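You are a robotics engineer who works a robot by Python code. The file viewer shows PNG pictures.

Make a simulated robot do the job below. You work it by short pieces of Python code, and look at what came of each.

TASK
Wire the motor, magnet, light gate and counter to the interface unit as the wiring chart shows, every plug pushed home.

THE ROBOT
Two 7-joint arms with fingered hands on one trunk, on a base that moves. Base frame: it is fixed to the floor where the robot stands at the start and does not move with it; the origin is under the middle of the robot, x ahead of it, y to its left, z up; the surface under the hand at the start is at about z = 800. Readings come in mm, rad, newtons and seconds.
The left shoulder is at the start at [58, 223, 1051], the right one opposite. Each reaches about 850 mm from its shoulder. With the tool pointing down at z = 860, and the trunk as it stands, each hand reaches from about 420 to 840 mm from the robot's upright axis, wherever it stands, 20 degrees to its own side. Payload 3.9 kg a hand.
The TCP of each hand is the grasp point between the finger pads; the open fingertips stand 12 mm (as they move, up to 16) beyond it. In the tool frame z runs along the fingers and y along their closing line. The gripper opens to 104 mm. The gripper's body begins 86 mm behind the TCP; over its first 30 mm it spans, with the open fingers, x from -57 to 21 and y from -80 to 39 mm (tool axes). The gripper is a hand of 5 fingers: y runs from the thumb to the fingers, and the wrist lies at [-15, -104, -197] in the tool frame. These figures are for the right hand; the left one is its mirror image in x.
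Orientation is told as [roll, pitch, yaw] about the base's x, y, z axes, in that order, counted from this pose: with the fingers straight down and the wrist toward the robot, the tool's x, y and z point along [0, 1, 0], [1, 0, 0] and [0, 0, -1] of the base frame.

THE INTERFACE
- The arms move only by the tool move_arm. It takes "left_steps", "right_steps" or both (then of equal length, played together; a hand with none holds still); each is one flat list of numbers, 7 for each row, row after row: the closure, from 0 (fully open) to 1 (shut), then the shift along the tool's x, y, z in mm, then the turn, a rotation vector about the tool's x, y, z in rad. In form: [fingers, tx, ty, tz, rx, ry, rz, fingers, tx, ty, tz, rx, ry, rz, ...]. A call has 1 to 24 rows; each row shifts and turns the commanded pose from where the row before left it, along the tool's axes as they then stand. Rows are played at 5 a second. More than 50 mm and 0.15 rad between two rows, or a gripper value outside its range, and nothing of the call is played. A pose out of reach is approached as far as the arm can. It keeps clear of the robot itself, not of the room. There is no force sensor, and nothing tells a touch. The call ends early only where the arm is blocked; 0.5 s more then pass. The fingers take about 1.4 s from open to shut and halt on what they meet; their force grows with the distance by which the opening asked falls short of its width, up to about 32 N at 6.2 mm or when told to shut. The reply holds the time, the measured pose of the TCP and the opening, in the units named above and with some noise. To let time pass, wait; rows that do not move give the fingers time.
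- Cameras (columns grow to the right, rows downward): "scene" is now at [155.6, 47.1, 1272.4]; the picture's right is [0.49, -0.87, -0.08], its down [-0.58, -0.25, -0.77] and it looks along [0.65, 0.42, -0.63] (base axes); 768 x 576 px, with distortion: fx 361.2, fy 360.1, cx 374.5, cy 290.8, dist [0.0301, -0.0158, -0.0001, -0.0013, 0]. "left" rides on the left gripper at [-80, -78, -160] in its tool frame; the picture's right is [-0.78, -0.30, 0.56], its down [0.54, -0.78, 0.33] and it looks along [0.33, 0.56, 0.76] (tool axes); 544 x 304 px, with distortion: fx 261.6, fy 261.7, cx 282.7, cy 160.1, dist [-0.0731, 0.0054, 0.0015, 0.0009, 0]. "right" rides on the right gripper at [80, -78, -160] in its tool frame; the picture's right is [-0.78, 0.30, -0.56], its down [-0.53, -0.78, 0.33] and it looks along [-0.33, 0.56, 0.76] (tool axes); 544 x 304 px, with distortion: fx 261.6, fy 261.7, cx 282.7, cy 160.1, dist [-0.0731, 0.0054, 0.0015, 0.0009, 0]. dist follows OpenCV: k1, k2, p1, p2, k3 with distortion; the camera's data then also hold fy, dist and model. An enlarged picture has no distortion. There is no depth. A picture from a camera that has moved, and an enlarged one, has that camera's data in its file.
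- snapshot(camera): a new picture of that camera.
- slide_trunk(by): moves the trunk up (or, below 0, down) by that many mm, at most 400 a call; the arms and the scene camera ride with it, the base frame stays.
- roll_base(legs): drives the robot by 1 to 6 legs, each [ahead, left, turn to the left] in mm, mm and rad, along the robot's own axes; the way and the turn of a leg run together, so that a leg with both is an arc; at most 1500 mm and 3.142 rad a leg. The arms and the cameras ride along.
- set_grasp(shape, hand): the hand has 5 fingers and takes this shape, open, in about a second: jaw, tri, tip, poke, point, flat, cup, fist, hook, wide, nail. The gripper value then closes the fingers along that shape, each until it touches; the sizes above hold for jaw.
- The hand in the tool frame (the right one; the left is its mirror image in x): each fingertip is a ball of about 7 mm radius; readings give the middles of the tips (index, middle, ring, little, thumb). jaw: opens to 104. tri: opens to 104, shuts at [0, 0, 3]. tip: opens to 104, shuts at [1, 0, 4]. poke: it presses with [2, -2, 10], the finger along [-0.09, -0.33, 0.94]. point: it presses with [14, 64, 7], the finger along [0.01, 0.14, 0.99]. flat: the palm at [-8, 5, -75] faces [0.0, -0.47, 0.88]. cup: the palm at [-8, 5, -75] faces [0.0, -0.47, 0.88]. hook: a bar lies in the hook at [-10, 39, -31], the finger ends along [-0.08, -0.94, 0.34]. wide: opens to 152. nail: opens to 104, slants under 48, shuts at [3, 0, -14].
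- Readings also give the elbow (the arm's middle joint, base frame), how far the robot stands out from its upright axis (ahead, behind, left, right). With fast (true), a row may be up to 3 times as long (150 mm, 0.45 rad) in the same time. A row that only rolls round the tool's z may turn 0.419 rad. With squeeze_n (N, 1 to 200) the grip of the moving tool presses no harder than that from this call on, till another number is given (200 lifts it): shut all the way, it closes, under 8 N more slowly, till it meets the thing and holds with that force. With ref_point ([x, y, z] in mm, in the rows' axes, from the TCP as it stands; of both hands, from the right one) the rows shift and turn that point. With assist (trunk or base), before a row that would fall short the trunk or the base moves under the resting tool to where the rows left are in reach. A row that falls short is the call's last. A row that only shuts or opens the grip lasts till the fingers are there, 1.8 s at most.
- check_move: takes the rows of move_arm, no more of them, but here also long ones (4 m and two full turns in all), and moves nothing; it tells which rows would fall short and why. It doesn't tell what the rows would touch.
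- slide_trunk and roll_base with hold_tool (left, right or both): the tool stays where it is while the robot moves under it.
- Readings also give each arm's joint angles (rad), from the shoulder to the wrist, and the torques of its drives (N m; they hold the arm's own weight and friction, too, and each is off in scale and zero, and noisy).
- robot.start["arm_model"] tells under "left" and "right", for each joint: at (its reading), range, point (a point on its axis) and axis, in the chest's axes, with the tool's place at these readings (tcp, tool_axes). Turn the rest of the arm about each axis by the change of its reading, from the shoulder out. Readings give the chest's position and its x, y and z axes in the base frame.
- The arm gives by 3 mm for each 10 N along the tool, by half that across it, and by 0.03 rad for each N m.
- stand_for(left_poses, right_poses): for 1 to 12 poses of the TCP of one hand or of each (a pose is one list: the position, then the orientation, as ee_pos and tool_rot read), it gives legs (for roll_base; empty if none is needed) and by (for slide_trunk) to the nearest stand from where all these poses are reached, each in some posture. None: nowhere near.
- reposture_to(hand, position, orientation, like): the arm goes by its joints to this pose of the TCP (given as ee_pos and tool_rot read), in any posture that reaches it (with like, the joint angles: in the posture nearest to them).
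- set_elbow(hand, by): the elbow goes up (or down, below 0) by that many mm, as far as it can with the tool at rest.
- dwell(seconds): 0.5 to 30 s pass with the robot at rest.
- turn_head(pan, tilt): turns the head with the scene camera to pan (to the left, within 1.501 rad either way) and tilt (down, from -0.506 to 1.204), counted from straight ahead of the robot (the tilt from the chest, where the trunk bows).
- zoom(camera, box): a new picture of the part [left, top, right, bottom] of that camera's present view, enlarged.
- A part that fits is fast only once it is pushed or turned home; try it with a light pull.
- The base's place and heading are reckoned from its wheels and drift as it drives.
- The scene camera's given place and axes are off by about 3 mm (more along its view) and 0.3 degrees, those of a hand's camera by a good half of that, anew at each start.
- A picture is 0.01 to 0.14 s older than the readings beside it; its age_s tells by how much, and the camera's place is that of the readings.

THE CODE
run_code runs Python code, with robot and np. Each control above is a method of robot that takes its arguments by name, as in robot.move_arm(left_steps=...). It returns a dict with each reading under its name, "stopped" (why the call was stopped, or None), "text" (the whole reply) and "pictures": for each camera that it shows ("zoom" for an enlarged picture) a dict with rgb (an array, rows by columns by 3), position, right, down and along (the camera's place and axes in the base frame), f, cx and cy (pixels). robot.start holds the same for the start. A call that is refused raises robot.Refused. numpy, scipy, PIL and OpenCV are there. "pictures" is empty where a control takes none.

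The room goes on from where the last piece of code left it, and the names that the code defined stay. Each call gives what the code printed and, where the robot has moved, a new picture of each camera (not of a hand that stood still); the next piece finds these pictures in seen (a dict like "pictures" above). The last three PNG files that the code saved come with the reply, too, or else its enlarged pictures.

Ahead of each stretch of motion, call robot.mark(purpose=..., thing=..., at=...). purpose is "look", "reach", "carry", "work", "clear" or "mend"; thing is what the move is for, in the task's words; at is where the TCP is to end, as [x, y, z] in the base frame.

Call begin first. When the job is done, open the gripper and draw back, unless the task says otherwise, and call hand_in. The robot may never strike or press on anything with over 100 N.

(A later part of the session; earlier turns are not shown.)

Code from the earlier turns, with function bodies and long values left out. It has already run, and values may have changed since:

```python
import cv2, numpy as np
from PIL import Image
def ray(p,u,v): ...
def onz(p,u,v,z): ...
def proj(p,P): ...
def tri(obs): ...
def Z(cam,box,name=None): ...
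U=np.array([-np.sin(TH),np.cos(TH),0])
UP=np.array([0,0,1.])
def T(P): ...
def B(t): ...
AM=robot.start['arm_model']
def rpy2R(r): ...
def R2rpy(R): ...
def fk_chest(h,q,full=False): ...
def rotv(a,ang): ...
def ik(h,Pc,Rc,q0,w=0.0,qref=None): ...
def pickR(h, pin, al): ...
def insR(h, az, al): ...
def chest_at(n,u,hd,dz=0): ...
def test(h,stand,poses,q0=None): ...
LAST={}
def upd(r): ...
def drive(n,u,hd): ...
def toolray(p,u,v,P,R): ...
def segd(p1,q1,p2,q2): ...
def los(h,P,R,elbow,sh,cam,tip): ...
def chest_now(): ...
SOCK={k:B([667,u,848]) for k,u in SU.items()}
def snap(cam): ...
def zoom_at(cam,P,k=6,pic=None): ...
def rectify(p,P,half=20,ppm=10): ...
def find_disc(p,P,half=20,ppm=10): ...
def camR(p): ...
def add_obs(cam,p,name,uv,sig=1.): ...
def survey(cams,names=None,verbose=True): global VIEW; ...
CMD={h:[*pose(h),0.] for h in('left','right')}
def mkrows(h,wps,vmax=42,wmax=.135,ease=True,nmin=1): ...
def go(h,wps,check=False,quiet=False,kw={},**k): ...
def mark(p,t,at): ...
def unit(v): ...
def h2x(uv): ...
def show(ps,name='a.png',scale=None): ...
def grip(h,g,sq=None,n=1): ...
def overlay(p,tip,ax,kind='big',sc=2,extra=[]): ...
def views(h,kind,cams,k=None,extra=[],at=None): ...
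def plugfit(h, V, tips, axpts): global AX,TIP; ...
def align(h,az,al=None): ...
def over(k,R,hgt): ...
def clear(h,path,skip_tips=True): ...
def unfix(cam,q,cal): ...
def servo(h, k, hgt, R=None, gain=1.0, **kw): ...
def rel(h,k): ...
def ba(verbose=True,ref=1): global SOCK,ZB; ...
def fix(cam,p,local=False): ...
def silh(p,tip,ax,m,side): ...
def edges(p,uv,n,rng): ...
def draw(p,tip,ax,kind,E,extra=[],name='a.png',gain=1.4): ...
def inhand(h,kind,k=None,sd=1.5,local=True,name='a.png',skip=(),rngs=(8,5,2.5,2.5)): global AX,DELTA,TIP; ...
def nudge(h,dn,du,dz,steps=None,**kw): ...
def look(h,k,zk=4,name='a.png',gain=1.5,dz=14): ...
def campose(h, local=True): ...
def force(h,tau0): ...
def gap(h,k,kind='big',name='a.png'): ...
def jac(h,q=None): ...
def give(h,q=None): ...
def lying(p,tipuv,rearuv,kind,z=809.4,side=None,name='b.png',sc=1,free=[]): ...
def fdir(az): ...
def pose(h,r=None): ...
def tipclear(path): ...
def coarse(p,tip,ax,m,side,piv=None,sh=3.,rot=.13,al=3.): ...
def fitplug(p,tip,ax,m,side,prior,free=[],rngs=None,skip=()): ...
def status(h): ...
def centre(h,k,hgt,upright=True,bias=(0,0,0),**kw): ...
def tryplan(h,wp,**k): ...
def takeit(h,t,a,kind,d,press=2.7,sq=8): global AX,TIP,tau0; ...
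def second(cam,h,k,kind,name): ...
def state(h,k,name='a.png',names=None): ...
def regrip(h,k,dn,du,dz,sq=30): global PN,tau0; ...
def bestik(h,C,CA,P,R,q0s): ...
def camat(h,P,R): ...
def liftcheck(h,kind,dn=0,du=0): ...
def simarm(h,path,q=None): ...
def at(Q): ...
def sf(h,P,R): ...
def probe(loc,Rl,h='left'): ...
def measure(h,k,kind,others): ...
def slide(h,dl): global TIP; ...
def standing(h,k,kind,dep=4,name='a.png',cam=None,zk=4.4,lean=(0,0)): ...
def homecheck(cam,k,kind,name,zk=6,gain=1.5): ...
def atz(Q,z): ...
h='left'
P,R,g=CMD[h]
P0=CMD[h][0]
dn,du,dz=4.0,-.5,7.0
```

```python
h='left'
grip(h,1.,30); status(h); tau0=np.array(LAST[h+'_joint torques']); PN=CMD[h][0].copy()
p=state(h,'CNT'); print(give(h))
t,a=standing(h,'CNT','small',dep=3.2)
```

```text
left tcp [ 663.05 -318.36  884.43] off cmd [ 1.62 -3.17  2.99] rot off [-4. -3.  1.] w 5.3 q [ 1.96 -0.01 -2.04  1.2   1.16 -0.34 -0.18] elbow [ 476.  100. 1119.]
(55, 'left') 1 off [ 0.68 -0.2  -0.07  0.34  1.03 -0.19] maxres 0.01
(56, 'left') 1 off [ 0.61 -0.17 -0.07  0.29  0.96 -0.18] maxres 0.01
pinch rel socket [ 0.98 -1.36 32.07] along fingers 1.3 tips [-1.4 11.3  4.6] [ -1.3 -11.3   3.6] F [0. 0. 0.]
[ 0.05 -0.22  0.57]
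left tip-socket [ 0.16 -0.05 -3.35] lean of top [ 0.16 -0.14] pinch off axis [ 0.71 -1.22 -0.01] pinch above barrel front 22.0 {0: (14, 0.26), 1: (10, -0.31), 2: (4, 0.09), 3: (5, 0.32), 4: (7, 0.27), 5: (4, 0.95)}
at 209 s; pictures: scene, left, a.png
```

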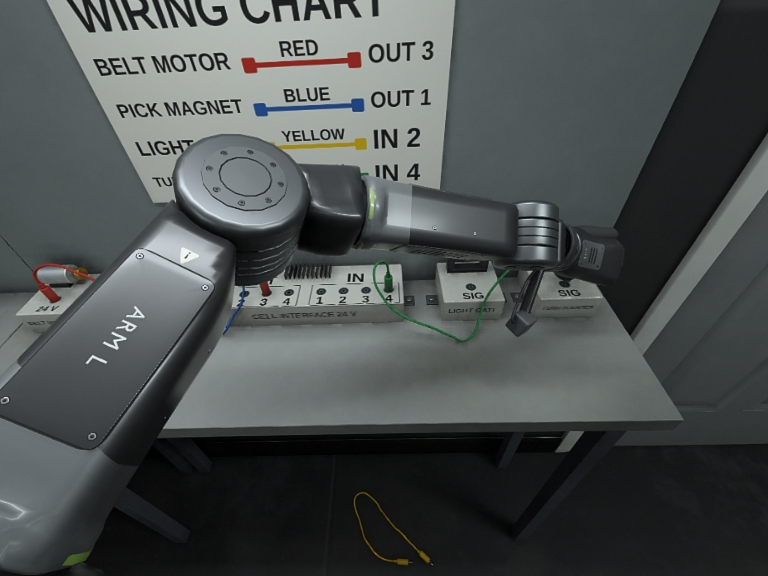

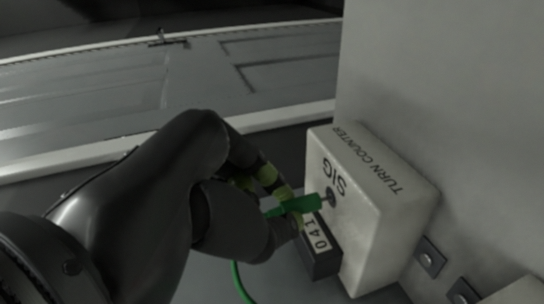

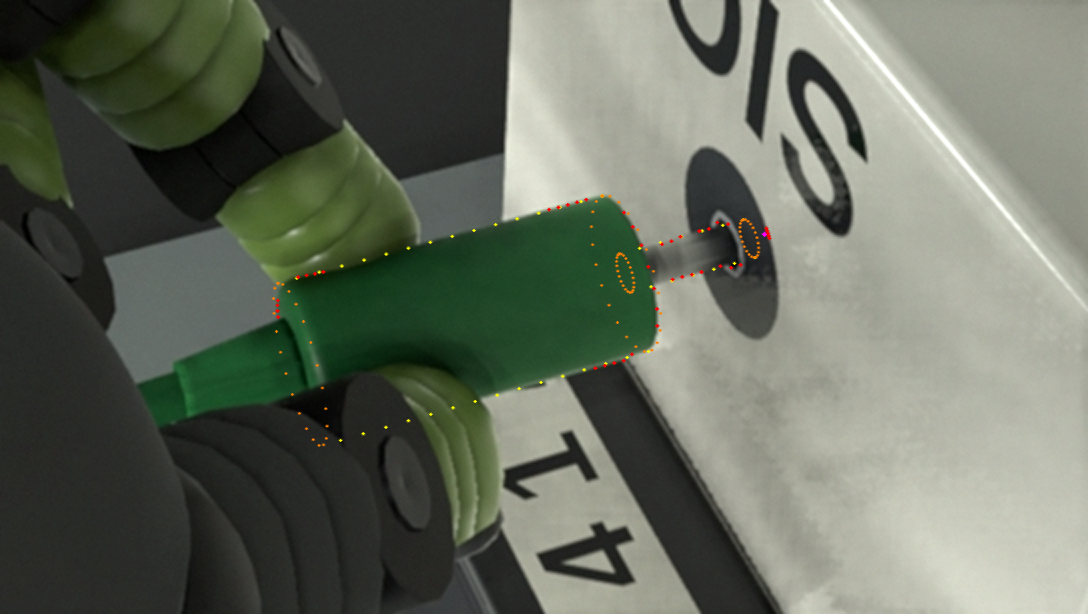

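```python
h='left'; P,R,g=CMD[h]
mark('work','green plug into the turn counter',P+B([0,0,-10]))
go(h,[(P+B([1.0,4.0,-7]),R,g),(P+B([1.8,7.5,-15]),R,g),(P+B([2.0,8.3,-27]),R,g)],vmax=6,ease=False)
p=state(h,'CNT')
homecheck('left','CNT','small','b.png')
```

```text
left tcp [ 662.6  -312.51  871.7 ] off cmd [-0.83 -5.61 17.26] rot off [-17. -19.  -5.] w 5.8 q [ 1.91  0.02 -2.01  1.21  1.04 -0.33 -0.13] elbow [ 481.  108. 1103.]
pinch rel socket [ 0.95  1.   22.1 ] along fingers 0.6 tips [-0.1 14.4  5.1] [ 1.9 -8.4  2.4] F [  2.63   4.9  -20.61]
at 210 s; pictures: scene, left, a.png, b.png
```

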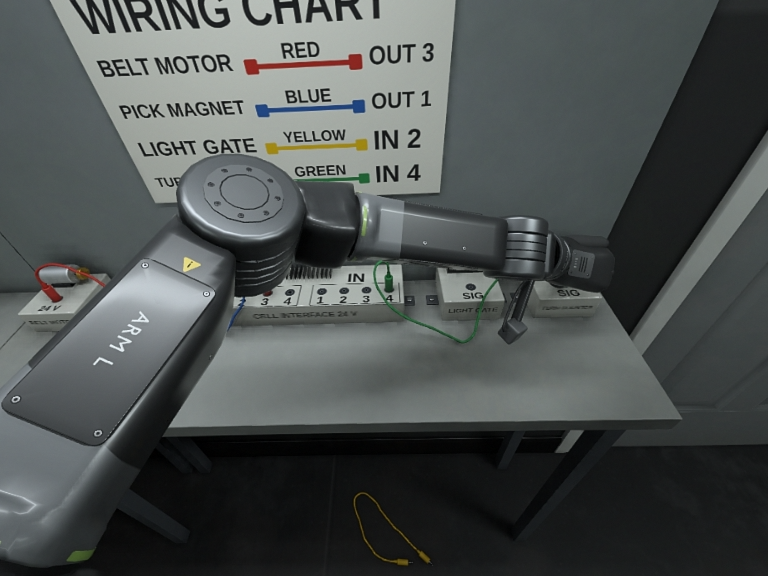

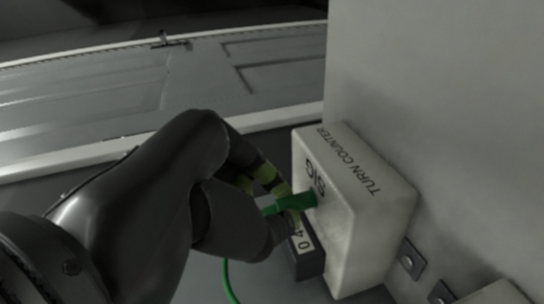

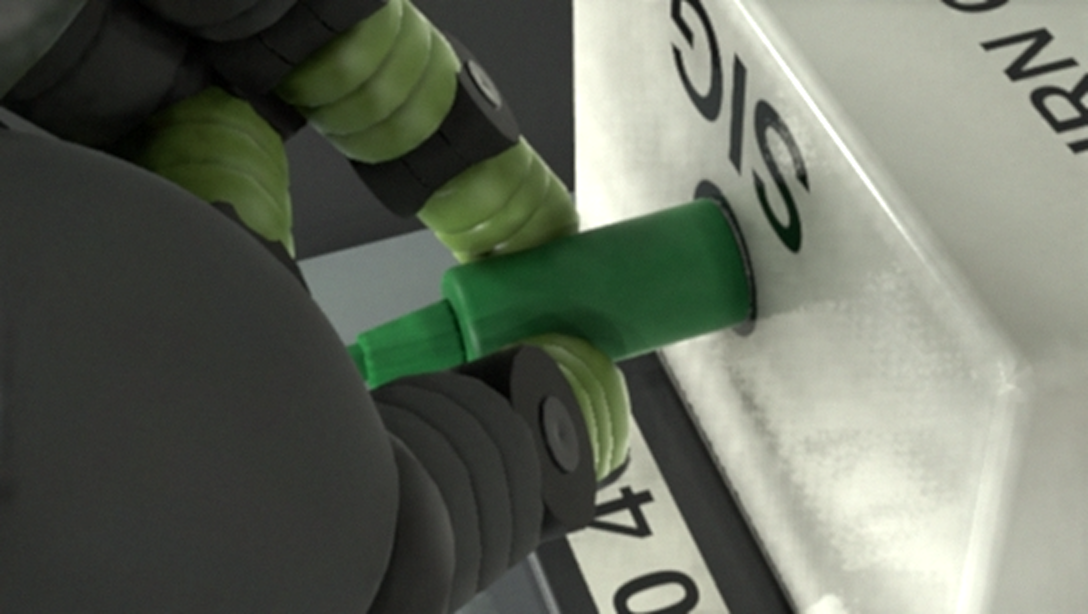

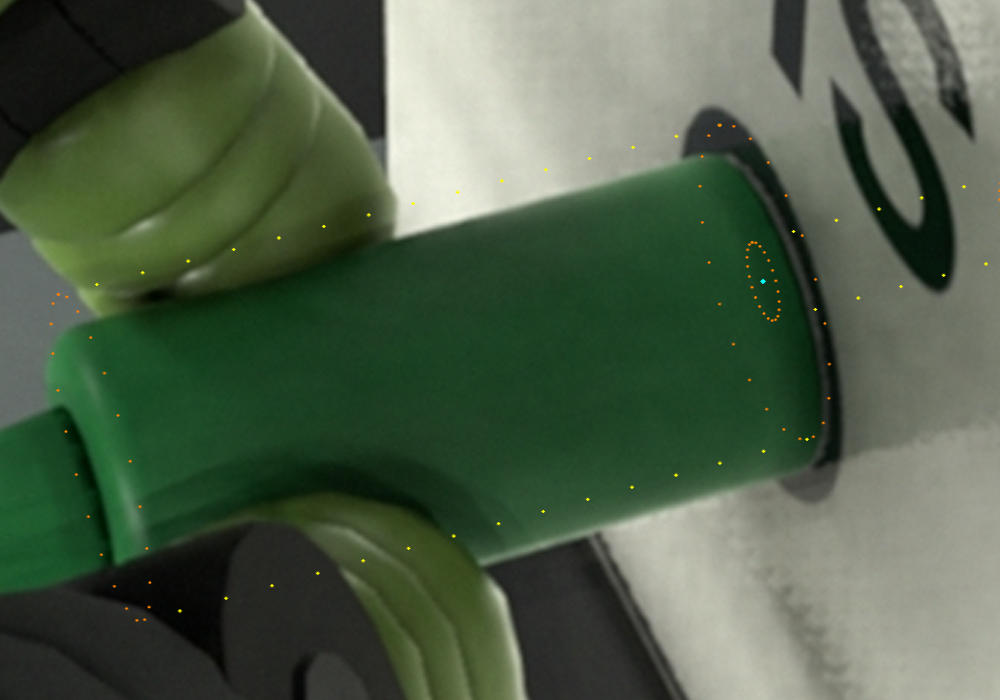

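```python
h='left'; P,R,g=CMD[h]
mark('work','light pull on green plug in the turn counter',PN+B([0,0,-10]))
go(h,[(PN+B([0,.5,-11]),R,g),(PN+B([0,0,-5.5]),R,g)],vmax=7,ease=False)
p=state(h,'CNT')
```

```text
left tcp [ 662.75 -315.18  874.79] off cmd [ 1.32  0.02 -1.15] rot off [-0.  2.  4.] w 5.9 q [ 1.94 -0.   -2.03  1.2   1.15 -0.34 -0.19] elbow [ 479.  100. 1113.]
(56, 'left') 1 off [ 0.6  -0.16 -0.07  0.26  0.94 -0.17] maxres 0.01
(58, 'left') 1 off [ 0.19 -0.18  0.    0.32  0.33 -0.09] maxres 0.0
pinch rel socket [ 0.18 -0.85 24.52] along fingers 0.4 tips [-0.1 13.2  4.7] [ 0.3 -8.3  1.7] F [-0.63 -0.91  8.64]
at 211 s; pictures: scene, left, a.png
```

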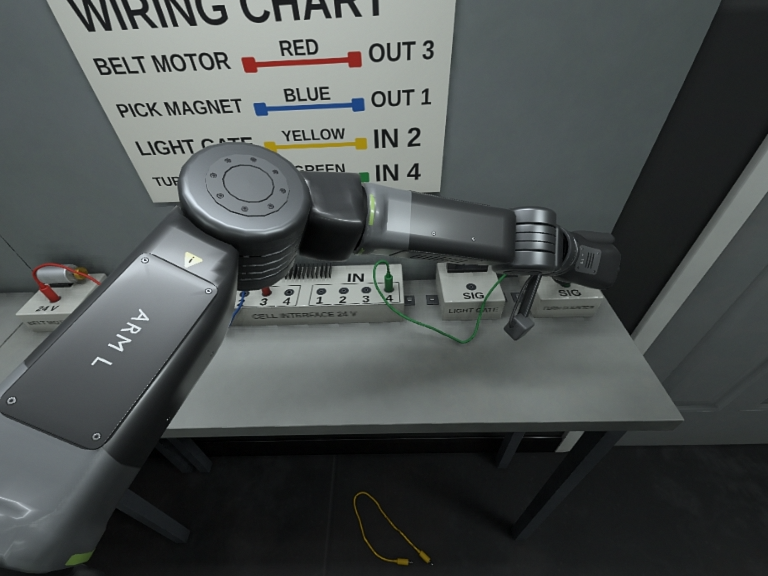

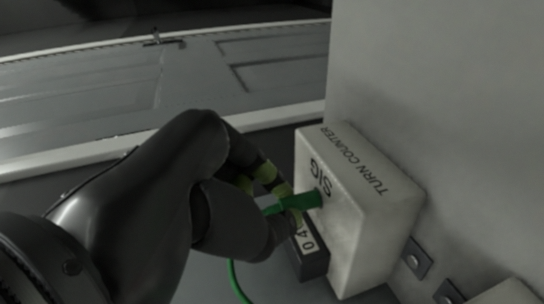

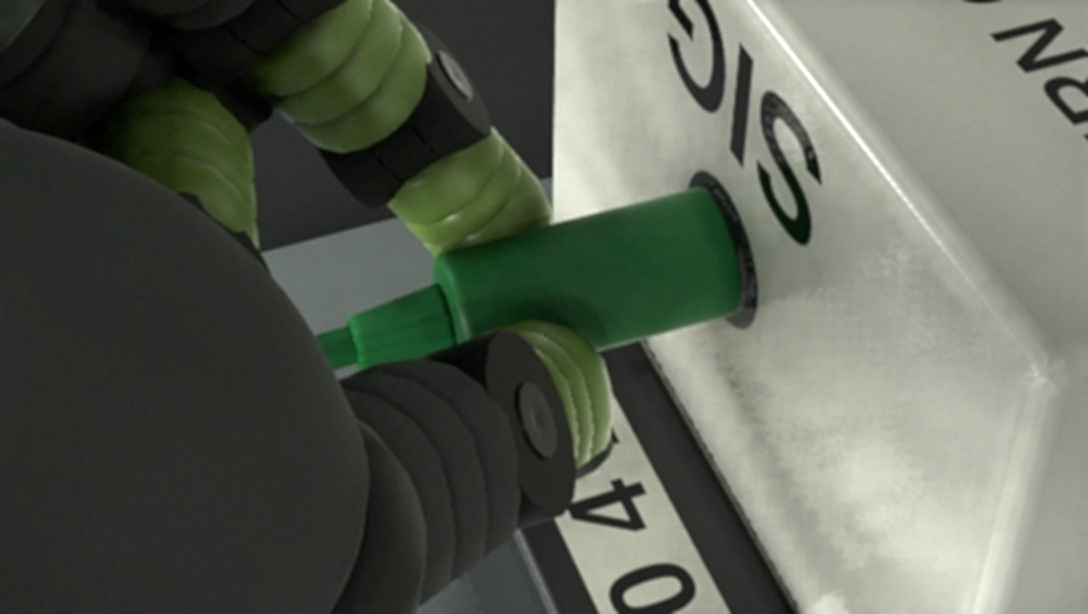

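```python
homecheck('left','CNT','small','b.png')
t,a=standing(h,'CNT','small',dep=13.0,name='a.png')
```

```text
left tip-socket [ -0.09   0.25 -12.73] lean of top [ 0.25 -1.3 ] pinch off axis [ 0.11 -0.25 -0.01] pinch above barrel front 23.9 {0: (5, -0.02), 1: (10, 0.25), 2: (2, -0.45), 4: (7, -0.19), 5: (4, -0.05)}
at 211 s; pictures: b.png, a.png
```

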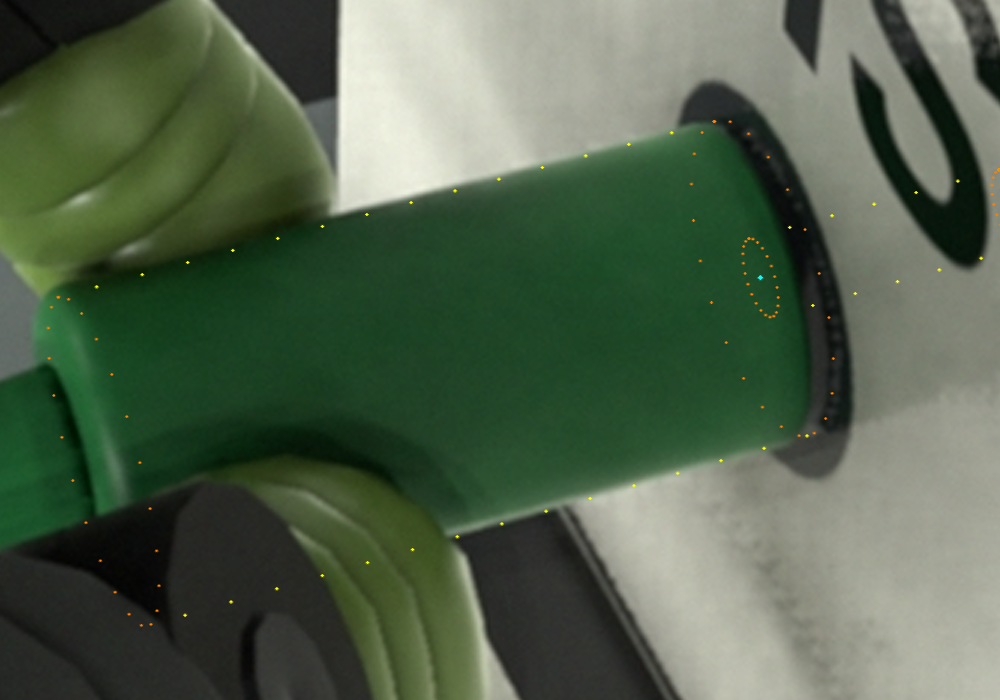

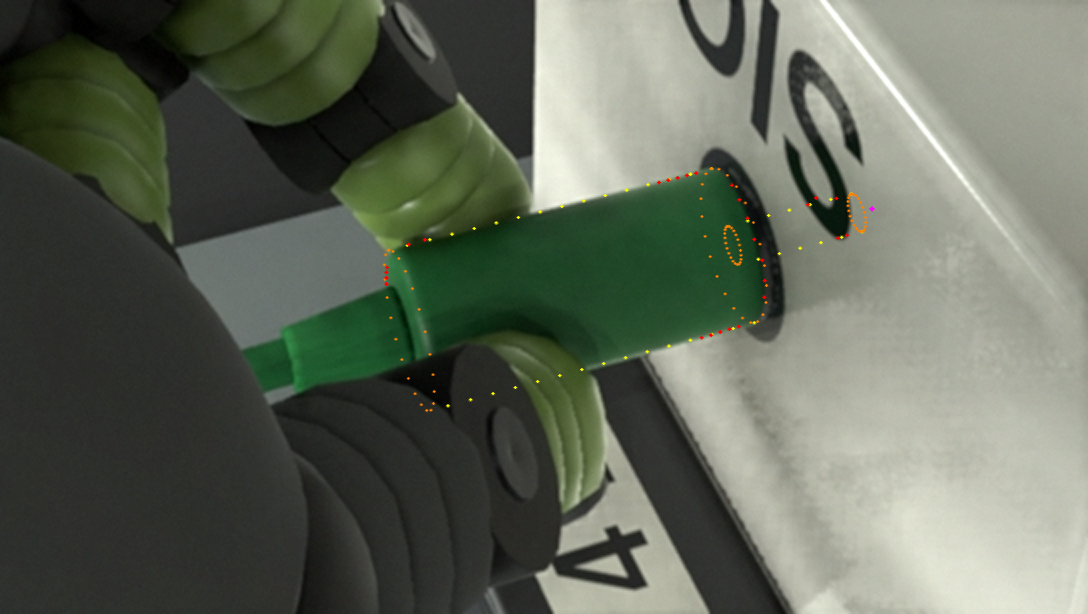

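```python
h='left'; P,R,g=CMD[h]
mark('work','green plug into the turn counter',PN+B([0,0,-10]))
go(h,[(PN+B([1.3,5,-23]),R,g)],vmax=6,ease=False,quiet=True)
print(force(h,tau0))
mark('clear','green plug in the turn counter',PN+B([0,0,-9]))
go(h,[(PN+B([0.2,1,-11]),R,1.),(PN+B([0,.7,-9.5]),R,.86),(PN+B([0,.7,-9]),R,.78)],vmax=6.5,ease=False)
p=state(h,'CNT')
homecheck('left','CNT','small','b.png')
t,a=standing(h,'CNT','small',dep=13.0,name='a.png')
```

```text
[  3.48  -0.74 -16.58]
left tcp [ 663.39 -315.36  875.32] off cmd [ 1.96 -0.86  2.88] rot off [-3. -2.  2.] w 23.7 q [ 1.93  0.01 -2.02  1.2   1.13 -0.34 -0.18] elbow [ 477.  105. 1110.]
pinch rel socket [ 1.83 -1.04 26.01] along fingers 2.0 tips [ 0.4 20.1  4.1] [  1.8 -15.6   2.7] F [-1.27  0.05  0.89]
left tip-socket [ -0.07   0.43 -12.72] lean of top [ 1.05 -1.63] pinch off axis [ 1.18 -0.37 -0.03] pinch above barrel front 25.4 {0: (5, 0.91), 1: (10, 0.31), 2: (4, -0.02), 4: (4, 0.02), 5: (4, -0.01)}
at 214 s; pictures: scene, left, b.png, a.png
```

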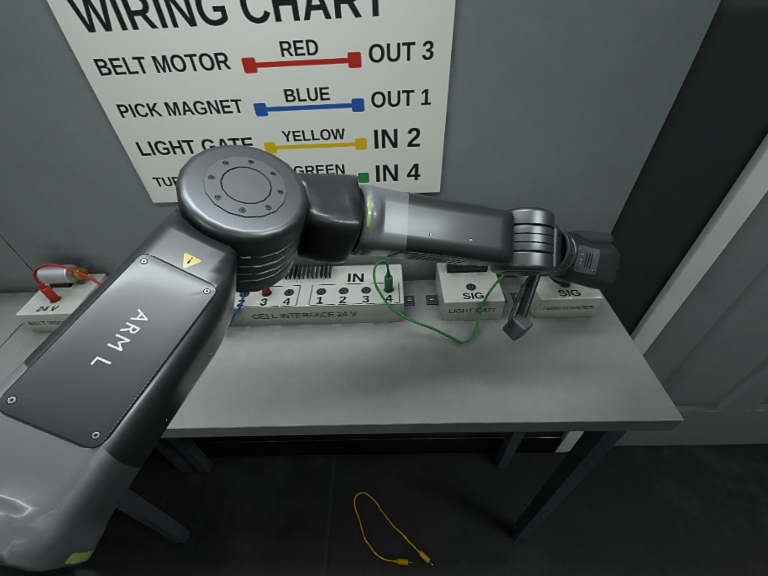

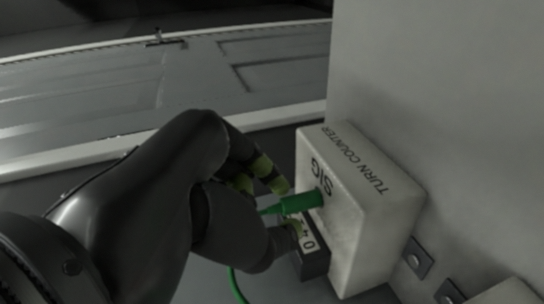

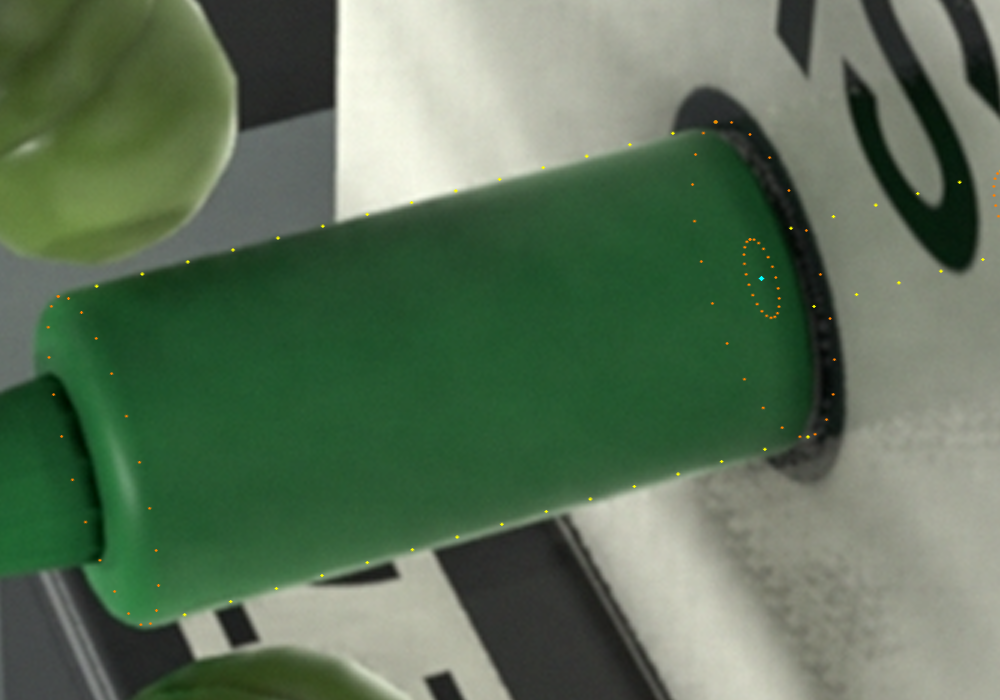

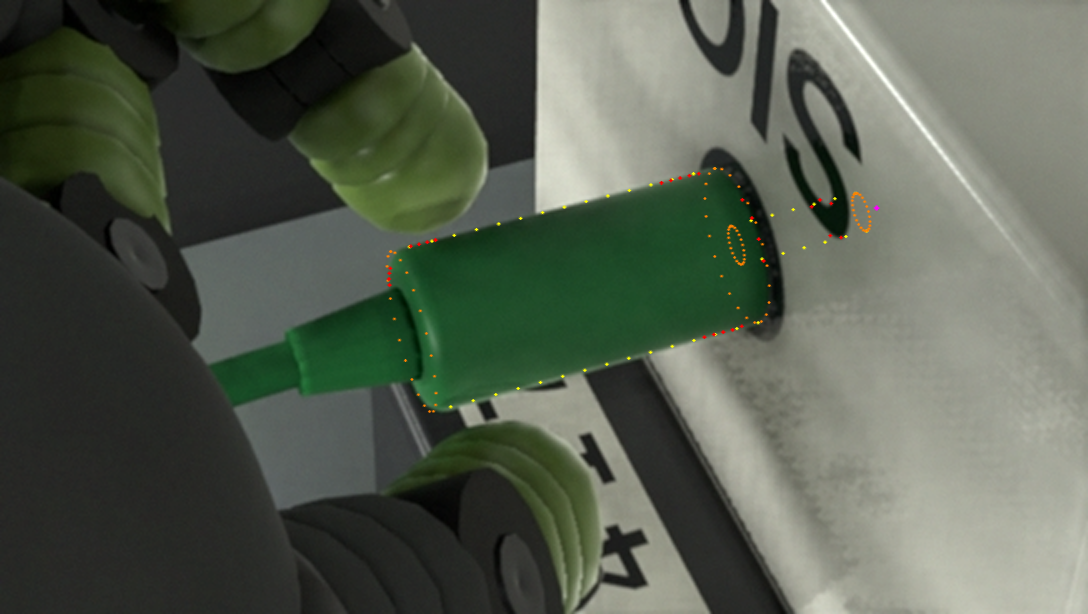

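```python
for k_,v in LAST.items():
    if not k_.startswith(('left','right')): print(k_,v)
h='left'
m=AM[h]; print(np.array(m['point']).round(1)); print(np.array(m['axis']).round(2))
P_,R_,pts,axs=fk_chest(h,[0,0,0,.03,0,0,0],True); print(pts.round(1),P_)
ps=zoom_at('scene',B([445,-60,7]),k=6); show([np.clip(ps['rgb']*2.2,0,255).astype('u1')],'a.png')
ps2=zoom_at('scene',B([520,0,7]),k=2.2); show([np.clip(ps2['rgb']*2.5,0,255).astype('u1')],'b.png')
print(robot.check_move(left_steps=[.78,0,0,0,0,0,0])['text'])
```

```text
stopped None
time 213.9
trunk travel left (down, up) [-178.0, 214.0]
robot x, y, heading [50.5, 28.4, 0.137]
stands out [686.0, 422.0, 284.0, 611.0]
chest position [71.7, 25.6, 1059.9]
chest axes [[0.9775, 0.1336, -0.1634], [-0.135, 0.9908, 0.0025], [0.1622, 0.0196, 0.9866]]
head pan, tilt [0.271, 0.6]
[[ 38.9 151.5   0.8]
 [ 38.9 221.    0.9]
 [ 32.5 318.2  14.3]
 [ 27.2 543.1  63. ]
 [ 73.3 501.2 139.7]
 [163.  378.5 278.3]
 [203.  378.6 240.5]]
[[ 0.   -1.   -0.  ]
 [ 0.9  -0.    0.43]
 [ 0.06 -0.99 -0.14]
 [ 0.88  0.12 -0.46]
 [-0.44  0.6  -0.67]
 [-0.41 -0.8  -0.44]
 [-0.73 -0.    0.69]]
[[  38.9  151.5    0.8]
 [  38.9  221.     0.9]
 [  38.9  221.2  -97.4]
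 [  59.1  221.7 -326.7]
 [  42.1  221.8 -424.1]
 [  48.5  222.3 -629.7]
 [  50.2  222.4 -684.7]] [  19.99  207.77 -851.11]
every row is in reach
left fingertips at the last pose, as now bent (base frame): [[739.0, -50.0, 872.0], [696.0, -34.0, 917.0], [701.0, -30.0, 936.0], [704.0, -30.0, 949.0], [735.0, -15.0, 876.0]]
at 214 s; pictures: scene, a.png, b.png
```

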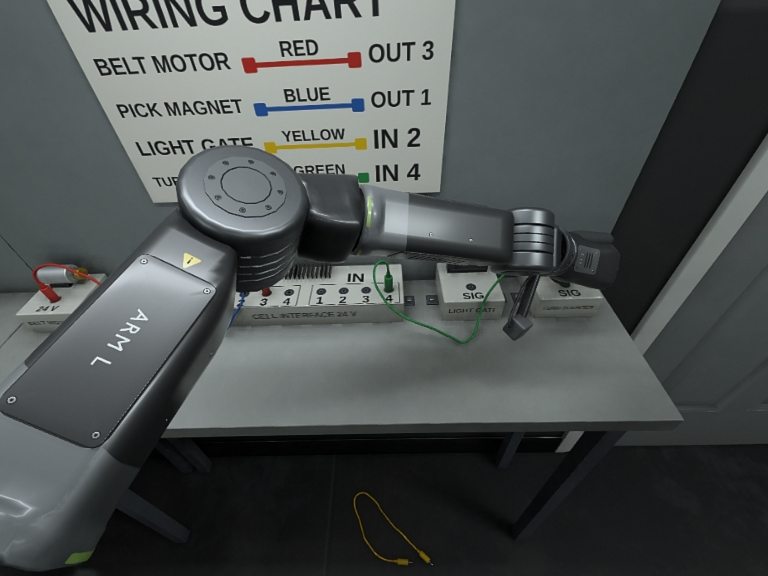

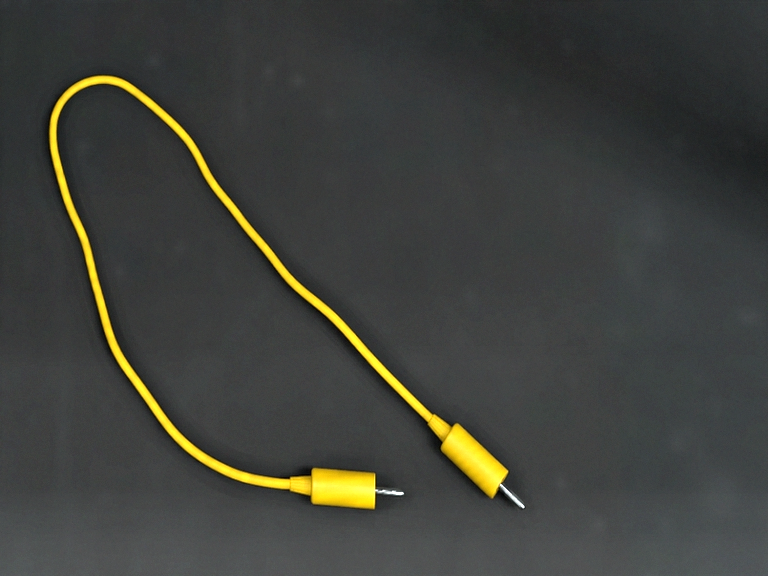

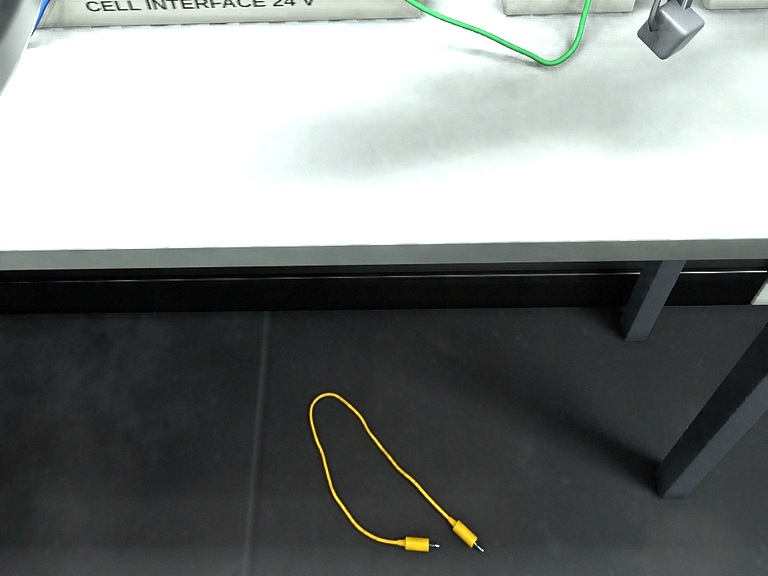

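```python
h='left'; P,R,g=CMD[h]
pY=fix('scene',ps)
tA,aA=lying(pY,(404,492),(312,485),'small',z=6.9,name='a.png')
tB,aB=lying(pY,(525,508),(448,435),'small',z=6.9,name='a.png')
mark('clear','green plug in the turn counter',P-fdir(-.3)*95+UP*35)
go(h,[(P-fdir(-.3)*30+UP*8,R,.77),(P-fdir(-.3)*95+UP*35,R,.77)],vmax=30)
show([snap('scene')],'b.png')
mark('look','room to turn for the yellow lead',CMD[h][0])
upd(robot.turn_head(pan=-1.0,tilt=0.75))
```

```text
tip [431.79 -65.02   6.9 ] dir [-0.04 -1.   -0.  ] {0: (8, 0.76), 1: (10, 0.23), 2: (4, -0.56), 3: (4, 0.35), 4: (7, -0.25), 5: (4, 0.02)} 
tip [ 425.65 -121.33    6.9 ] dir [-0.63 -0.78 -0.  ] {0: (8, 0.5), 1: (10, 0.22), 2: (4, -0.41), 3: (5, -0.03), 4: (7, 0.25), 5: (4, 0.11)} 
left tcp [ 573.86 -287.41  909.75] off cmd [ 3.19 -0.98  2.31] rot off [-3. -3.  2.] w 23.0 q [ 1.99  0.14 -1.87  1.64  0.81 -0.64  0.15] elbow [ 484.  148. 1131.]
at 217 s; pictures: scene, left, a.png, b.png
```

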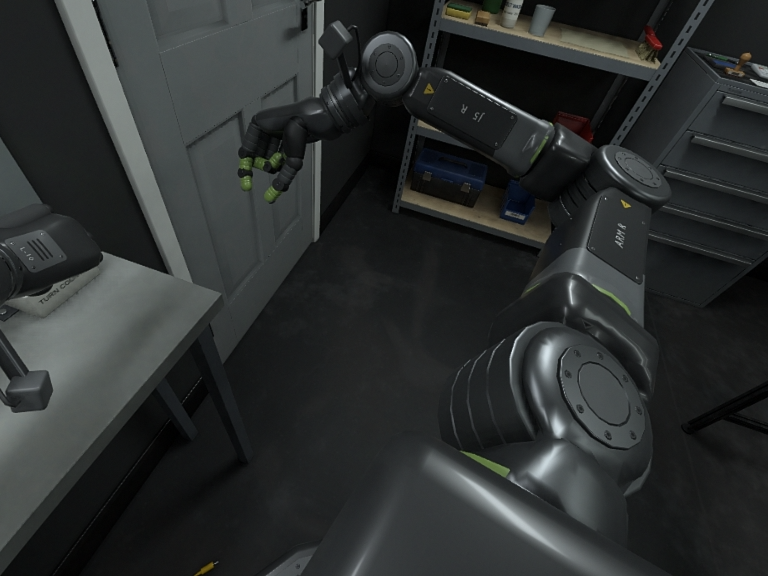

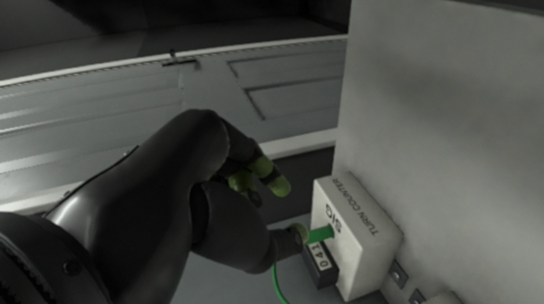

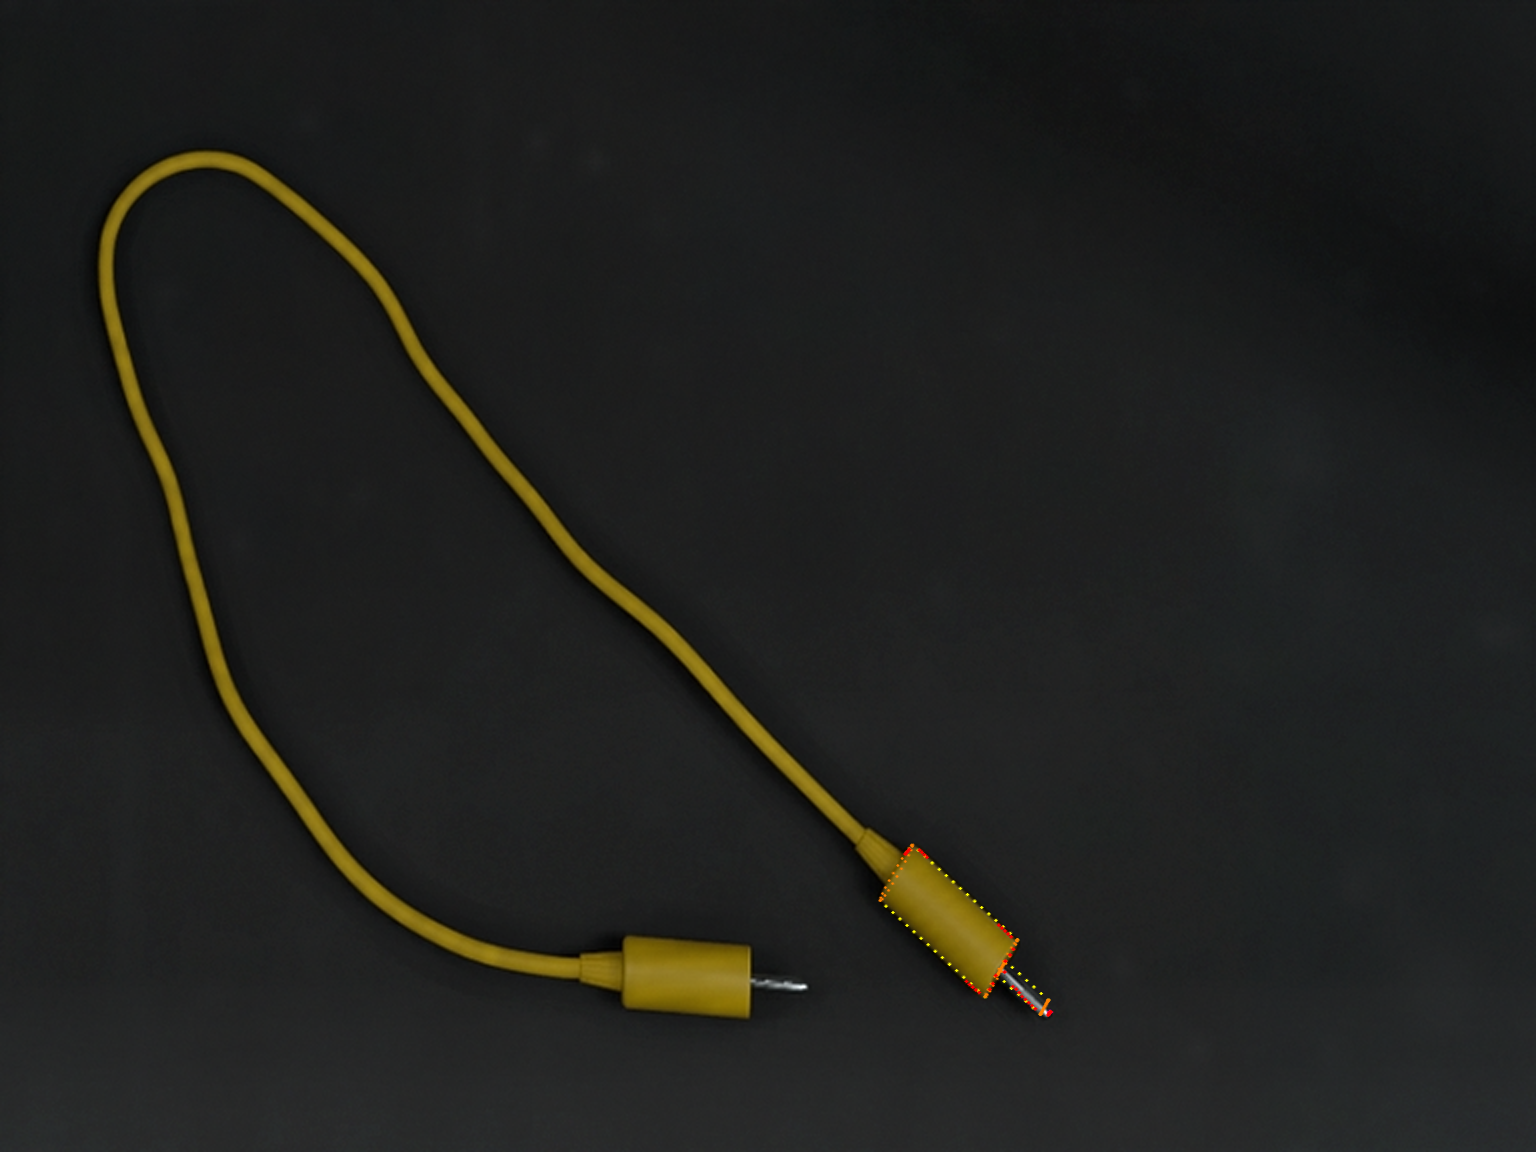

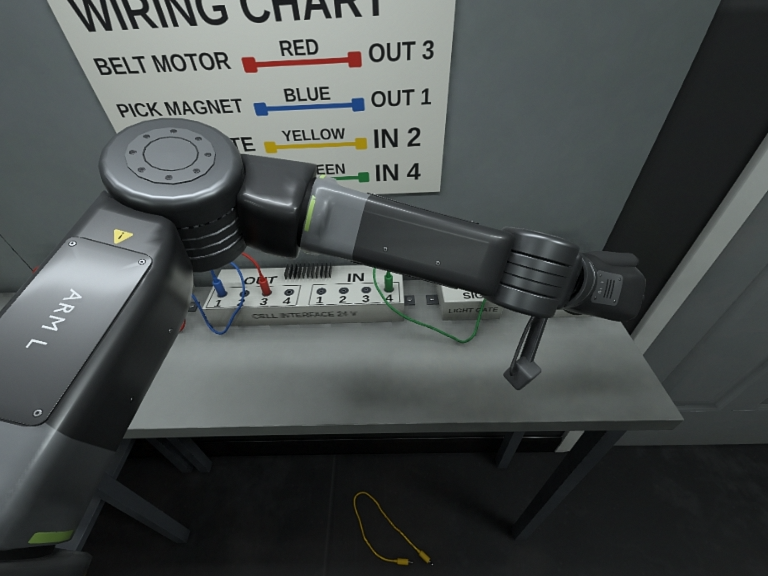

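```python
p=fix('scene',snap('scene'))
for nm,uv in [('stand foot',(688,430)),('cabinet',(705,307)),('cabinet2',(645,292)),('shelf',(395,212)),('bench leg',(247,460)),('door',(317,240))]:
    print(nm,T(onz(p,*uv,0)).round())
for uv in [(265,573),(300,547),(315,545)]:
    print('base edge',[T(onz(p,*uv,z)).round() for z in (150,250,350)])
for z in (100,200,300): print('stand leg',T(onz(p,766,387,z)).round())
z1=Z('scene',[576,300,768,500]); z2=Z('scene',[170,480,400,576])
show([np.clip(z1['rgb']*3.,0,255).astype('u1')],'a.png'); show([np.clip(z2['rgb']*2.5,0,255).astype('u1')],'b.png')
print(T(LAST['right_elbow']),T(pose('right')[0]))
```

```text
stand foot [-1034. -1050.     0.]
cabinet [-1329. -1864.    -0.]
cabinet2 [-1013. -1837.     0.]
shelf [  419. -1876.     0.]
bench leg [ 490. -369.    0.]
door [  726. -1439.     0.]
base edge [array([ 279., -131.,  150.]), array([ 268., -127.,  250.]), array([ 256., -124.,  350.])]
base edge [array([ 224., -202.,  150.]), array([ 217., -193.,  250.]), array([ 211., -183.,  350.])]
base edge [array([ 191., -218.,  150.]), array([ 187., -207.,  250.]), array([ 184., -196.,  350.])]
stand leg [-1342. -1317.   100.]
stand leg [-1214. -1212.   200.]
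stand leg [-1086. -1108.   300.]
[ -29.72 -545.15 1053.4 ] [ 398.35 -470.49  973.66]
at 217 s; pictures: a.png, b.png
```

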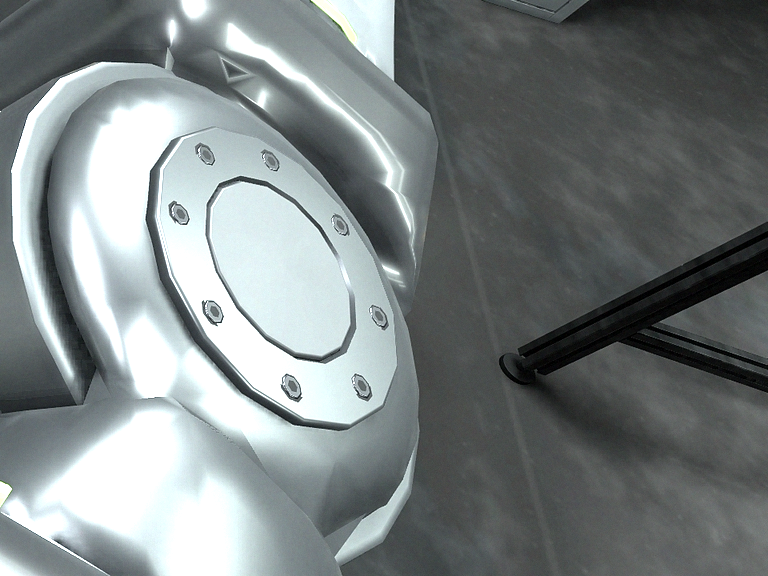

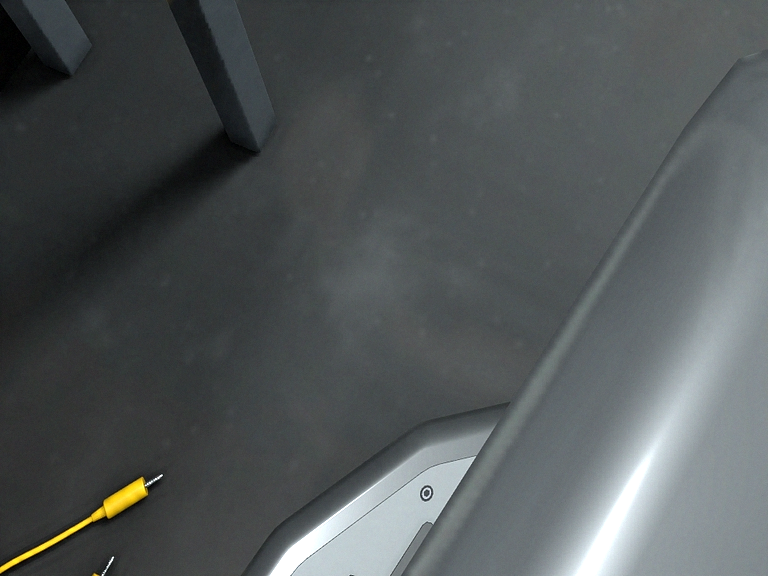

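```python
upd(robot.turn_head(pan=-1.5,tilt=0.7))
p=fix('scene',snap('scene')); im=np.clip(p['rgb']*2.2,0,255).astype('u1').copy()
for n_ in range(-1200,500,200):
    for u_ in range(-1200,500,200):
        Q=B([n_,u_,0])
        if (Q-p['position'])@p['along']>200:
            c=proj(p,Q)
            if 0<c[0]<768 and 0<c[1]<576: cv2.circle(im,tuple(c.astype(int)),2,(255,0,0),-1); cv2.putText(im,'%d,%d'%(n_/100,u_/100),tuple(c.astype(int)),0,.35,(255,255,0))
Image.fromarray(im).save('a.png')
```

```text
at 218 s; pictures: scene, a.png
```

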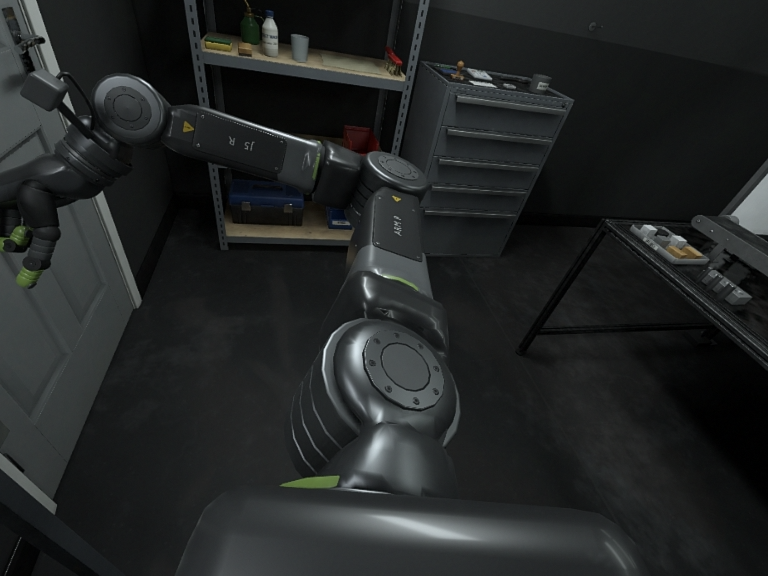

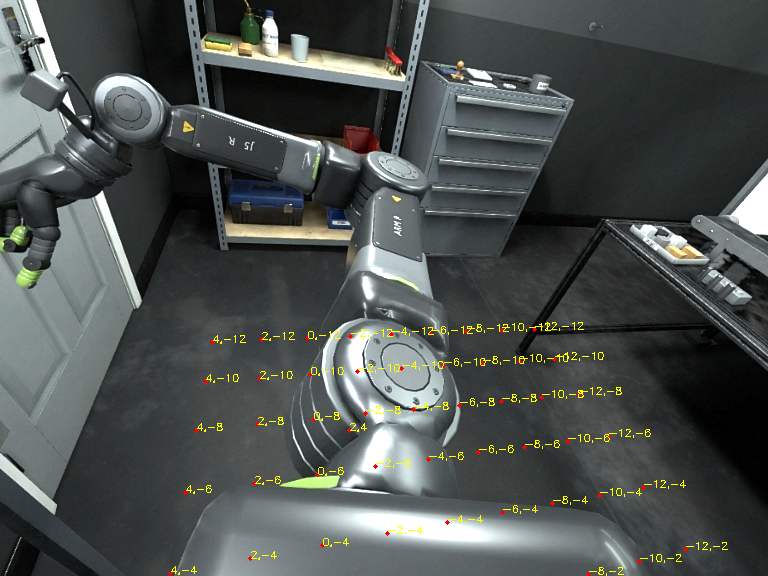

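```python
uv=[(312,485),(290,484),(260,481),(215,466),(175,435),(140,385),(113,345),(98,290),(85,240),(65,190),(53,135),(62,100),(85,82),(110,79),(135,93),(185,138),(210,180),(250,230),(295,285),(335,318),(385,375),(430,417),(448,435)]
pl_=np.array([onz(pY,*q_,3) for q_ in uv]); print('cable between barrels',np.linalg.norm(np.diff(pl_,axis=0),axis=1).sum())
h='left'
ST=(25,-175,-.45)
C,CA=chest_at(*ST); print('shoulder',T(C+CA@np.array([38.9,221,.9])))
def tilt(pin,be,al=0): 
    R=pickR('left',pin,al); return R@rotv(np.array([1.,0,0]),-be)
Rf=pickR(h,aA,0); print(T(Rf[:,0]),T(Rf[:,1]),T(Rf[:,2]),T(tilt(aA,1.)[:,2]))
q=np.array(LAST['left_joint angles'])
def chain(poses,C,CA,q,w=.03):
    for nm,Pq,Rq in poses:
        q,err,mg=ik(h,CA.T@(Pq-C),CA.T@Rq,q,w=w); _,_,pts,_=fk_chest(h,q,True)
        print(nm,T(Pq).round(),q.round(2),'err %.1f mg %.2f'%(err,mg),'elbow',T(C+CA@pts[3]).round(),'wrist',T(C+CA@pts[5]).round())
    return q
pin=-U
q1=chain([('a',B([500,-200,950]),tilt(pin,.6,.3)),('b',B([450,100,950]),tilt(pin,.4)),('c',B([370,300,850]),tilt(pin,.1)),('d',B([360,300,650]),tilt(pin,0)),('e',B([390,180,420]),tilt(pin,0)),('f',B([432,-35,300]),Rf)],C,CA,q)
print()
q2=chain([('e',B([390,180,420]),tilt(pin,0)),('d',B([360,300,650]),tilt(pin,0)),('c',B([370,320,900]),tilt(pin,.3)),('g',B([380,320,1150]),tilt(pin,.7)),('h',B([380,300,1380]),tilt(pin,1.)),('i',B([540,230,1380]),tilt(pin,1.1)),('j',B([540,80,1120]),tilt(pin,.6)),('k',B([540,-100,900]),tilt(pin,.1)),('l',B([540,-150,815]),tilt(pin,0)),('m',B([540,-150,815]),tilt(pin,0,.7))],C,CA,q1)
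```

```text
cable between barrels 494.6079896149544
shoulder [ 175.31   -0.85 1051.13]
[0.04 1.   0.  ] [ 1.   -0.04  0.  ] [ 0.  0. -1.] [ 0.84 -0.04 -0.54]
a [ 500. -200.  950.] [ 1.71  0.77 -1.58  2.51  0.34 -2.01  2.11] err 61.1 mg 0.00 elbow [ 492.   84. 1045.] wrist [ 333. -174. 1044.]
b [450. 100. 950.] [ 1.95  2.57 -1.37  2.51  1.12 -1.04  0.78] err 192.1 mg 0.00 elbow [ 27. 287. 998.] wrist [ 297.  193. 1100.]
c [370. 300. 850.] [ 1.5   2.57 -1.69  2.24  1.88 -0.57 -0.34] err 187.1 mg 0.00 elbow [  28.  287. 1110.] wrist [ 317.  276. 1017.]
d [360. 300. 650.] [ 1.63  2.48 -2.32  1.96  1.21 -0.15  0.09] err 0.0 mg 0.09 elbow [  44.  300. 1064.] wrist [256. 315. 847.]
e [390. 180. 420.] [ 2.47  2.57 -2.57  1.69  0.28 -0.32  0.42] err 337.0 mg 0.00 elbow [ 87. 250. 859.] wrist [365. 261. 738.]
f [432. -35. 300.] [ 2.97  2.08 -2.57  0.03 -2.86 -2.01 -1.69] err 1201.2 mg 0.00 elbow [271. 276. 904.] wrist [332. 538. 763.]

e [390. 180. 420.] [ 2.97  1.71 -2.57  0.03 -2.86 -2.01 -1.76] err 1196.8 mg 0.00 elbow [ 321.  291. 1012.] wrist [430. 571. 970.]
d [360. 300. 650.] [ 2.97  1.65 -2.57  0.03 -2.86 -2.01 -1.54] err 980.8 mg 0.00 elbow [ 327.  289. 1030.] wrist [ 442.  569. 1003.]
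c [370. 320. 900.] [-1.15 -0.4  -2.07  0.03 -1.84 -2.01  3.  ] err 1132.5 mg 0.00 elbow [-147.   -5.  987.] wrist [-440.   13.  913.]
g [ 380.  320. 1150.] [-1.15 -0.4  -2.06  0.03 -1.84 -2.    3.  ] err 1254.8 mg 0.00 elbow [-147.   -6.  987.] wrist [-440.   13.  912.]
h [ 380.  300. 1380.] [-1.15 -0.4  -2.14  0.03 -1.95 -1.8   3.  ] err 1530.4 mg 0.00 elbow [-147.   -4.  988.] wrist [-440.   14.  913.]
i [ 540.  230. 1380.] [-0.68 -0.4  -2.03  0.03 -1.86 -1.19  3.  ] err 1816.7 mg 0.00 elbow [-91. -33. 862.] wrist [-327.  -42.  671.]
j [ 540.   80. 1120.] [-0.4  -0.4  -1.59  0.03 -1.44 -0.97  3.  ] err 1376.8 mg 0.00 elbow [-30. -64. 803.] wrist [-214.  -97.  564.]
k [ 540. -100.  900.] [-0.67 -0.4  -1.33  0.03 -1.18 -1.28  3.  ] err 1097.0 mg 0.00 elbow [-82. -38. 851.] wrist [-321.  -45.  664.]
l [ 540. -150.  815.] [-0.99 -0.4  -1.35  0.03 -1.2  -1.69  3.  ] err 1079.1 mg 0.00 elbow [-129.  -16.  930.] wrist [-411.   -2.  818.]
m [ 540. -150.  815.] [-1.14 -0.4  -1.49  0.03 -1.34 -1.91  3.  ] err 1205.5 mg 0.00 elbow [-143.   -9.  972.] wrist [-437.   10.  899.]
at 218 s; pictures: none, as the robot has not moved
```

```python
leg=drive(-180,-175,-.45); print(leg)
mark('mend','yellow lead on the floor',B([227,-35,250]))
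r=upd(robot.roll_base(legs=[leg])); print(r['robot x, y, heading'],r['time'])
STAND=3
for hh in ('left','right'): CMD[hh]=[*pose(hh),CMD[hh][2]]; status(hh)
r=upd(robot.turn_head(pan=0.6,tilt=1.0)); print(r['time'])
```

```text
[-159.31005734954618, -253.41283747255733, -0.1848881969061139]
[-102.5, -232.5, -0.054] 221.0
left tcp [ 270.23 -556.28  909.6 ] off cmd [0. 0. 0.] rot off [0. 0. 0.] w 23.0 q [ 1.99  0.14 -1.87  1.64  0.81 -0.64  0.14] elbow [ 262. -111. 1129.]
right tcp [  65.27 -704.72  971.49] off cmd [0. 0. 0.] rot off [0. 0. 0.] w 24.0 q [ 2.02  1.62 -1.64  1.83 -1.04  1.01 -2.83] elbow [-368. -700. 1054.]
223.4
at 223 s; pictures: scene, right, left
```

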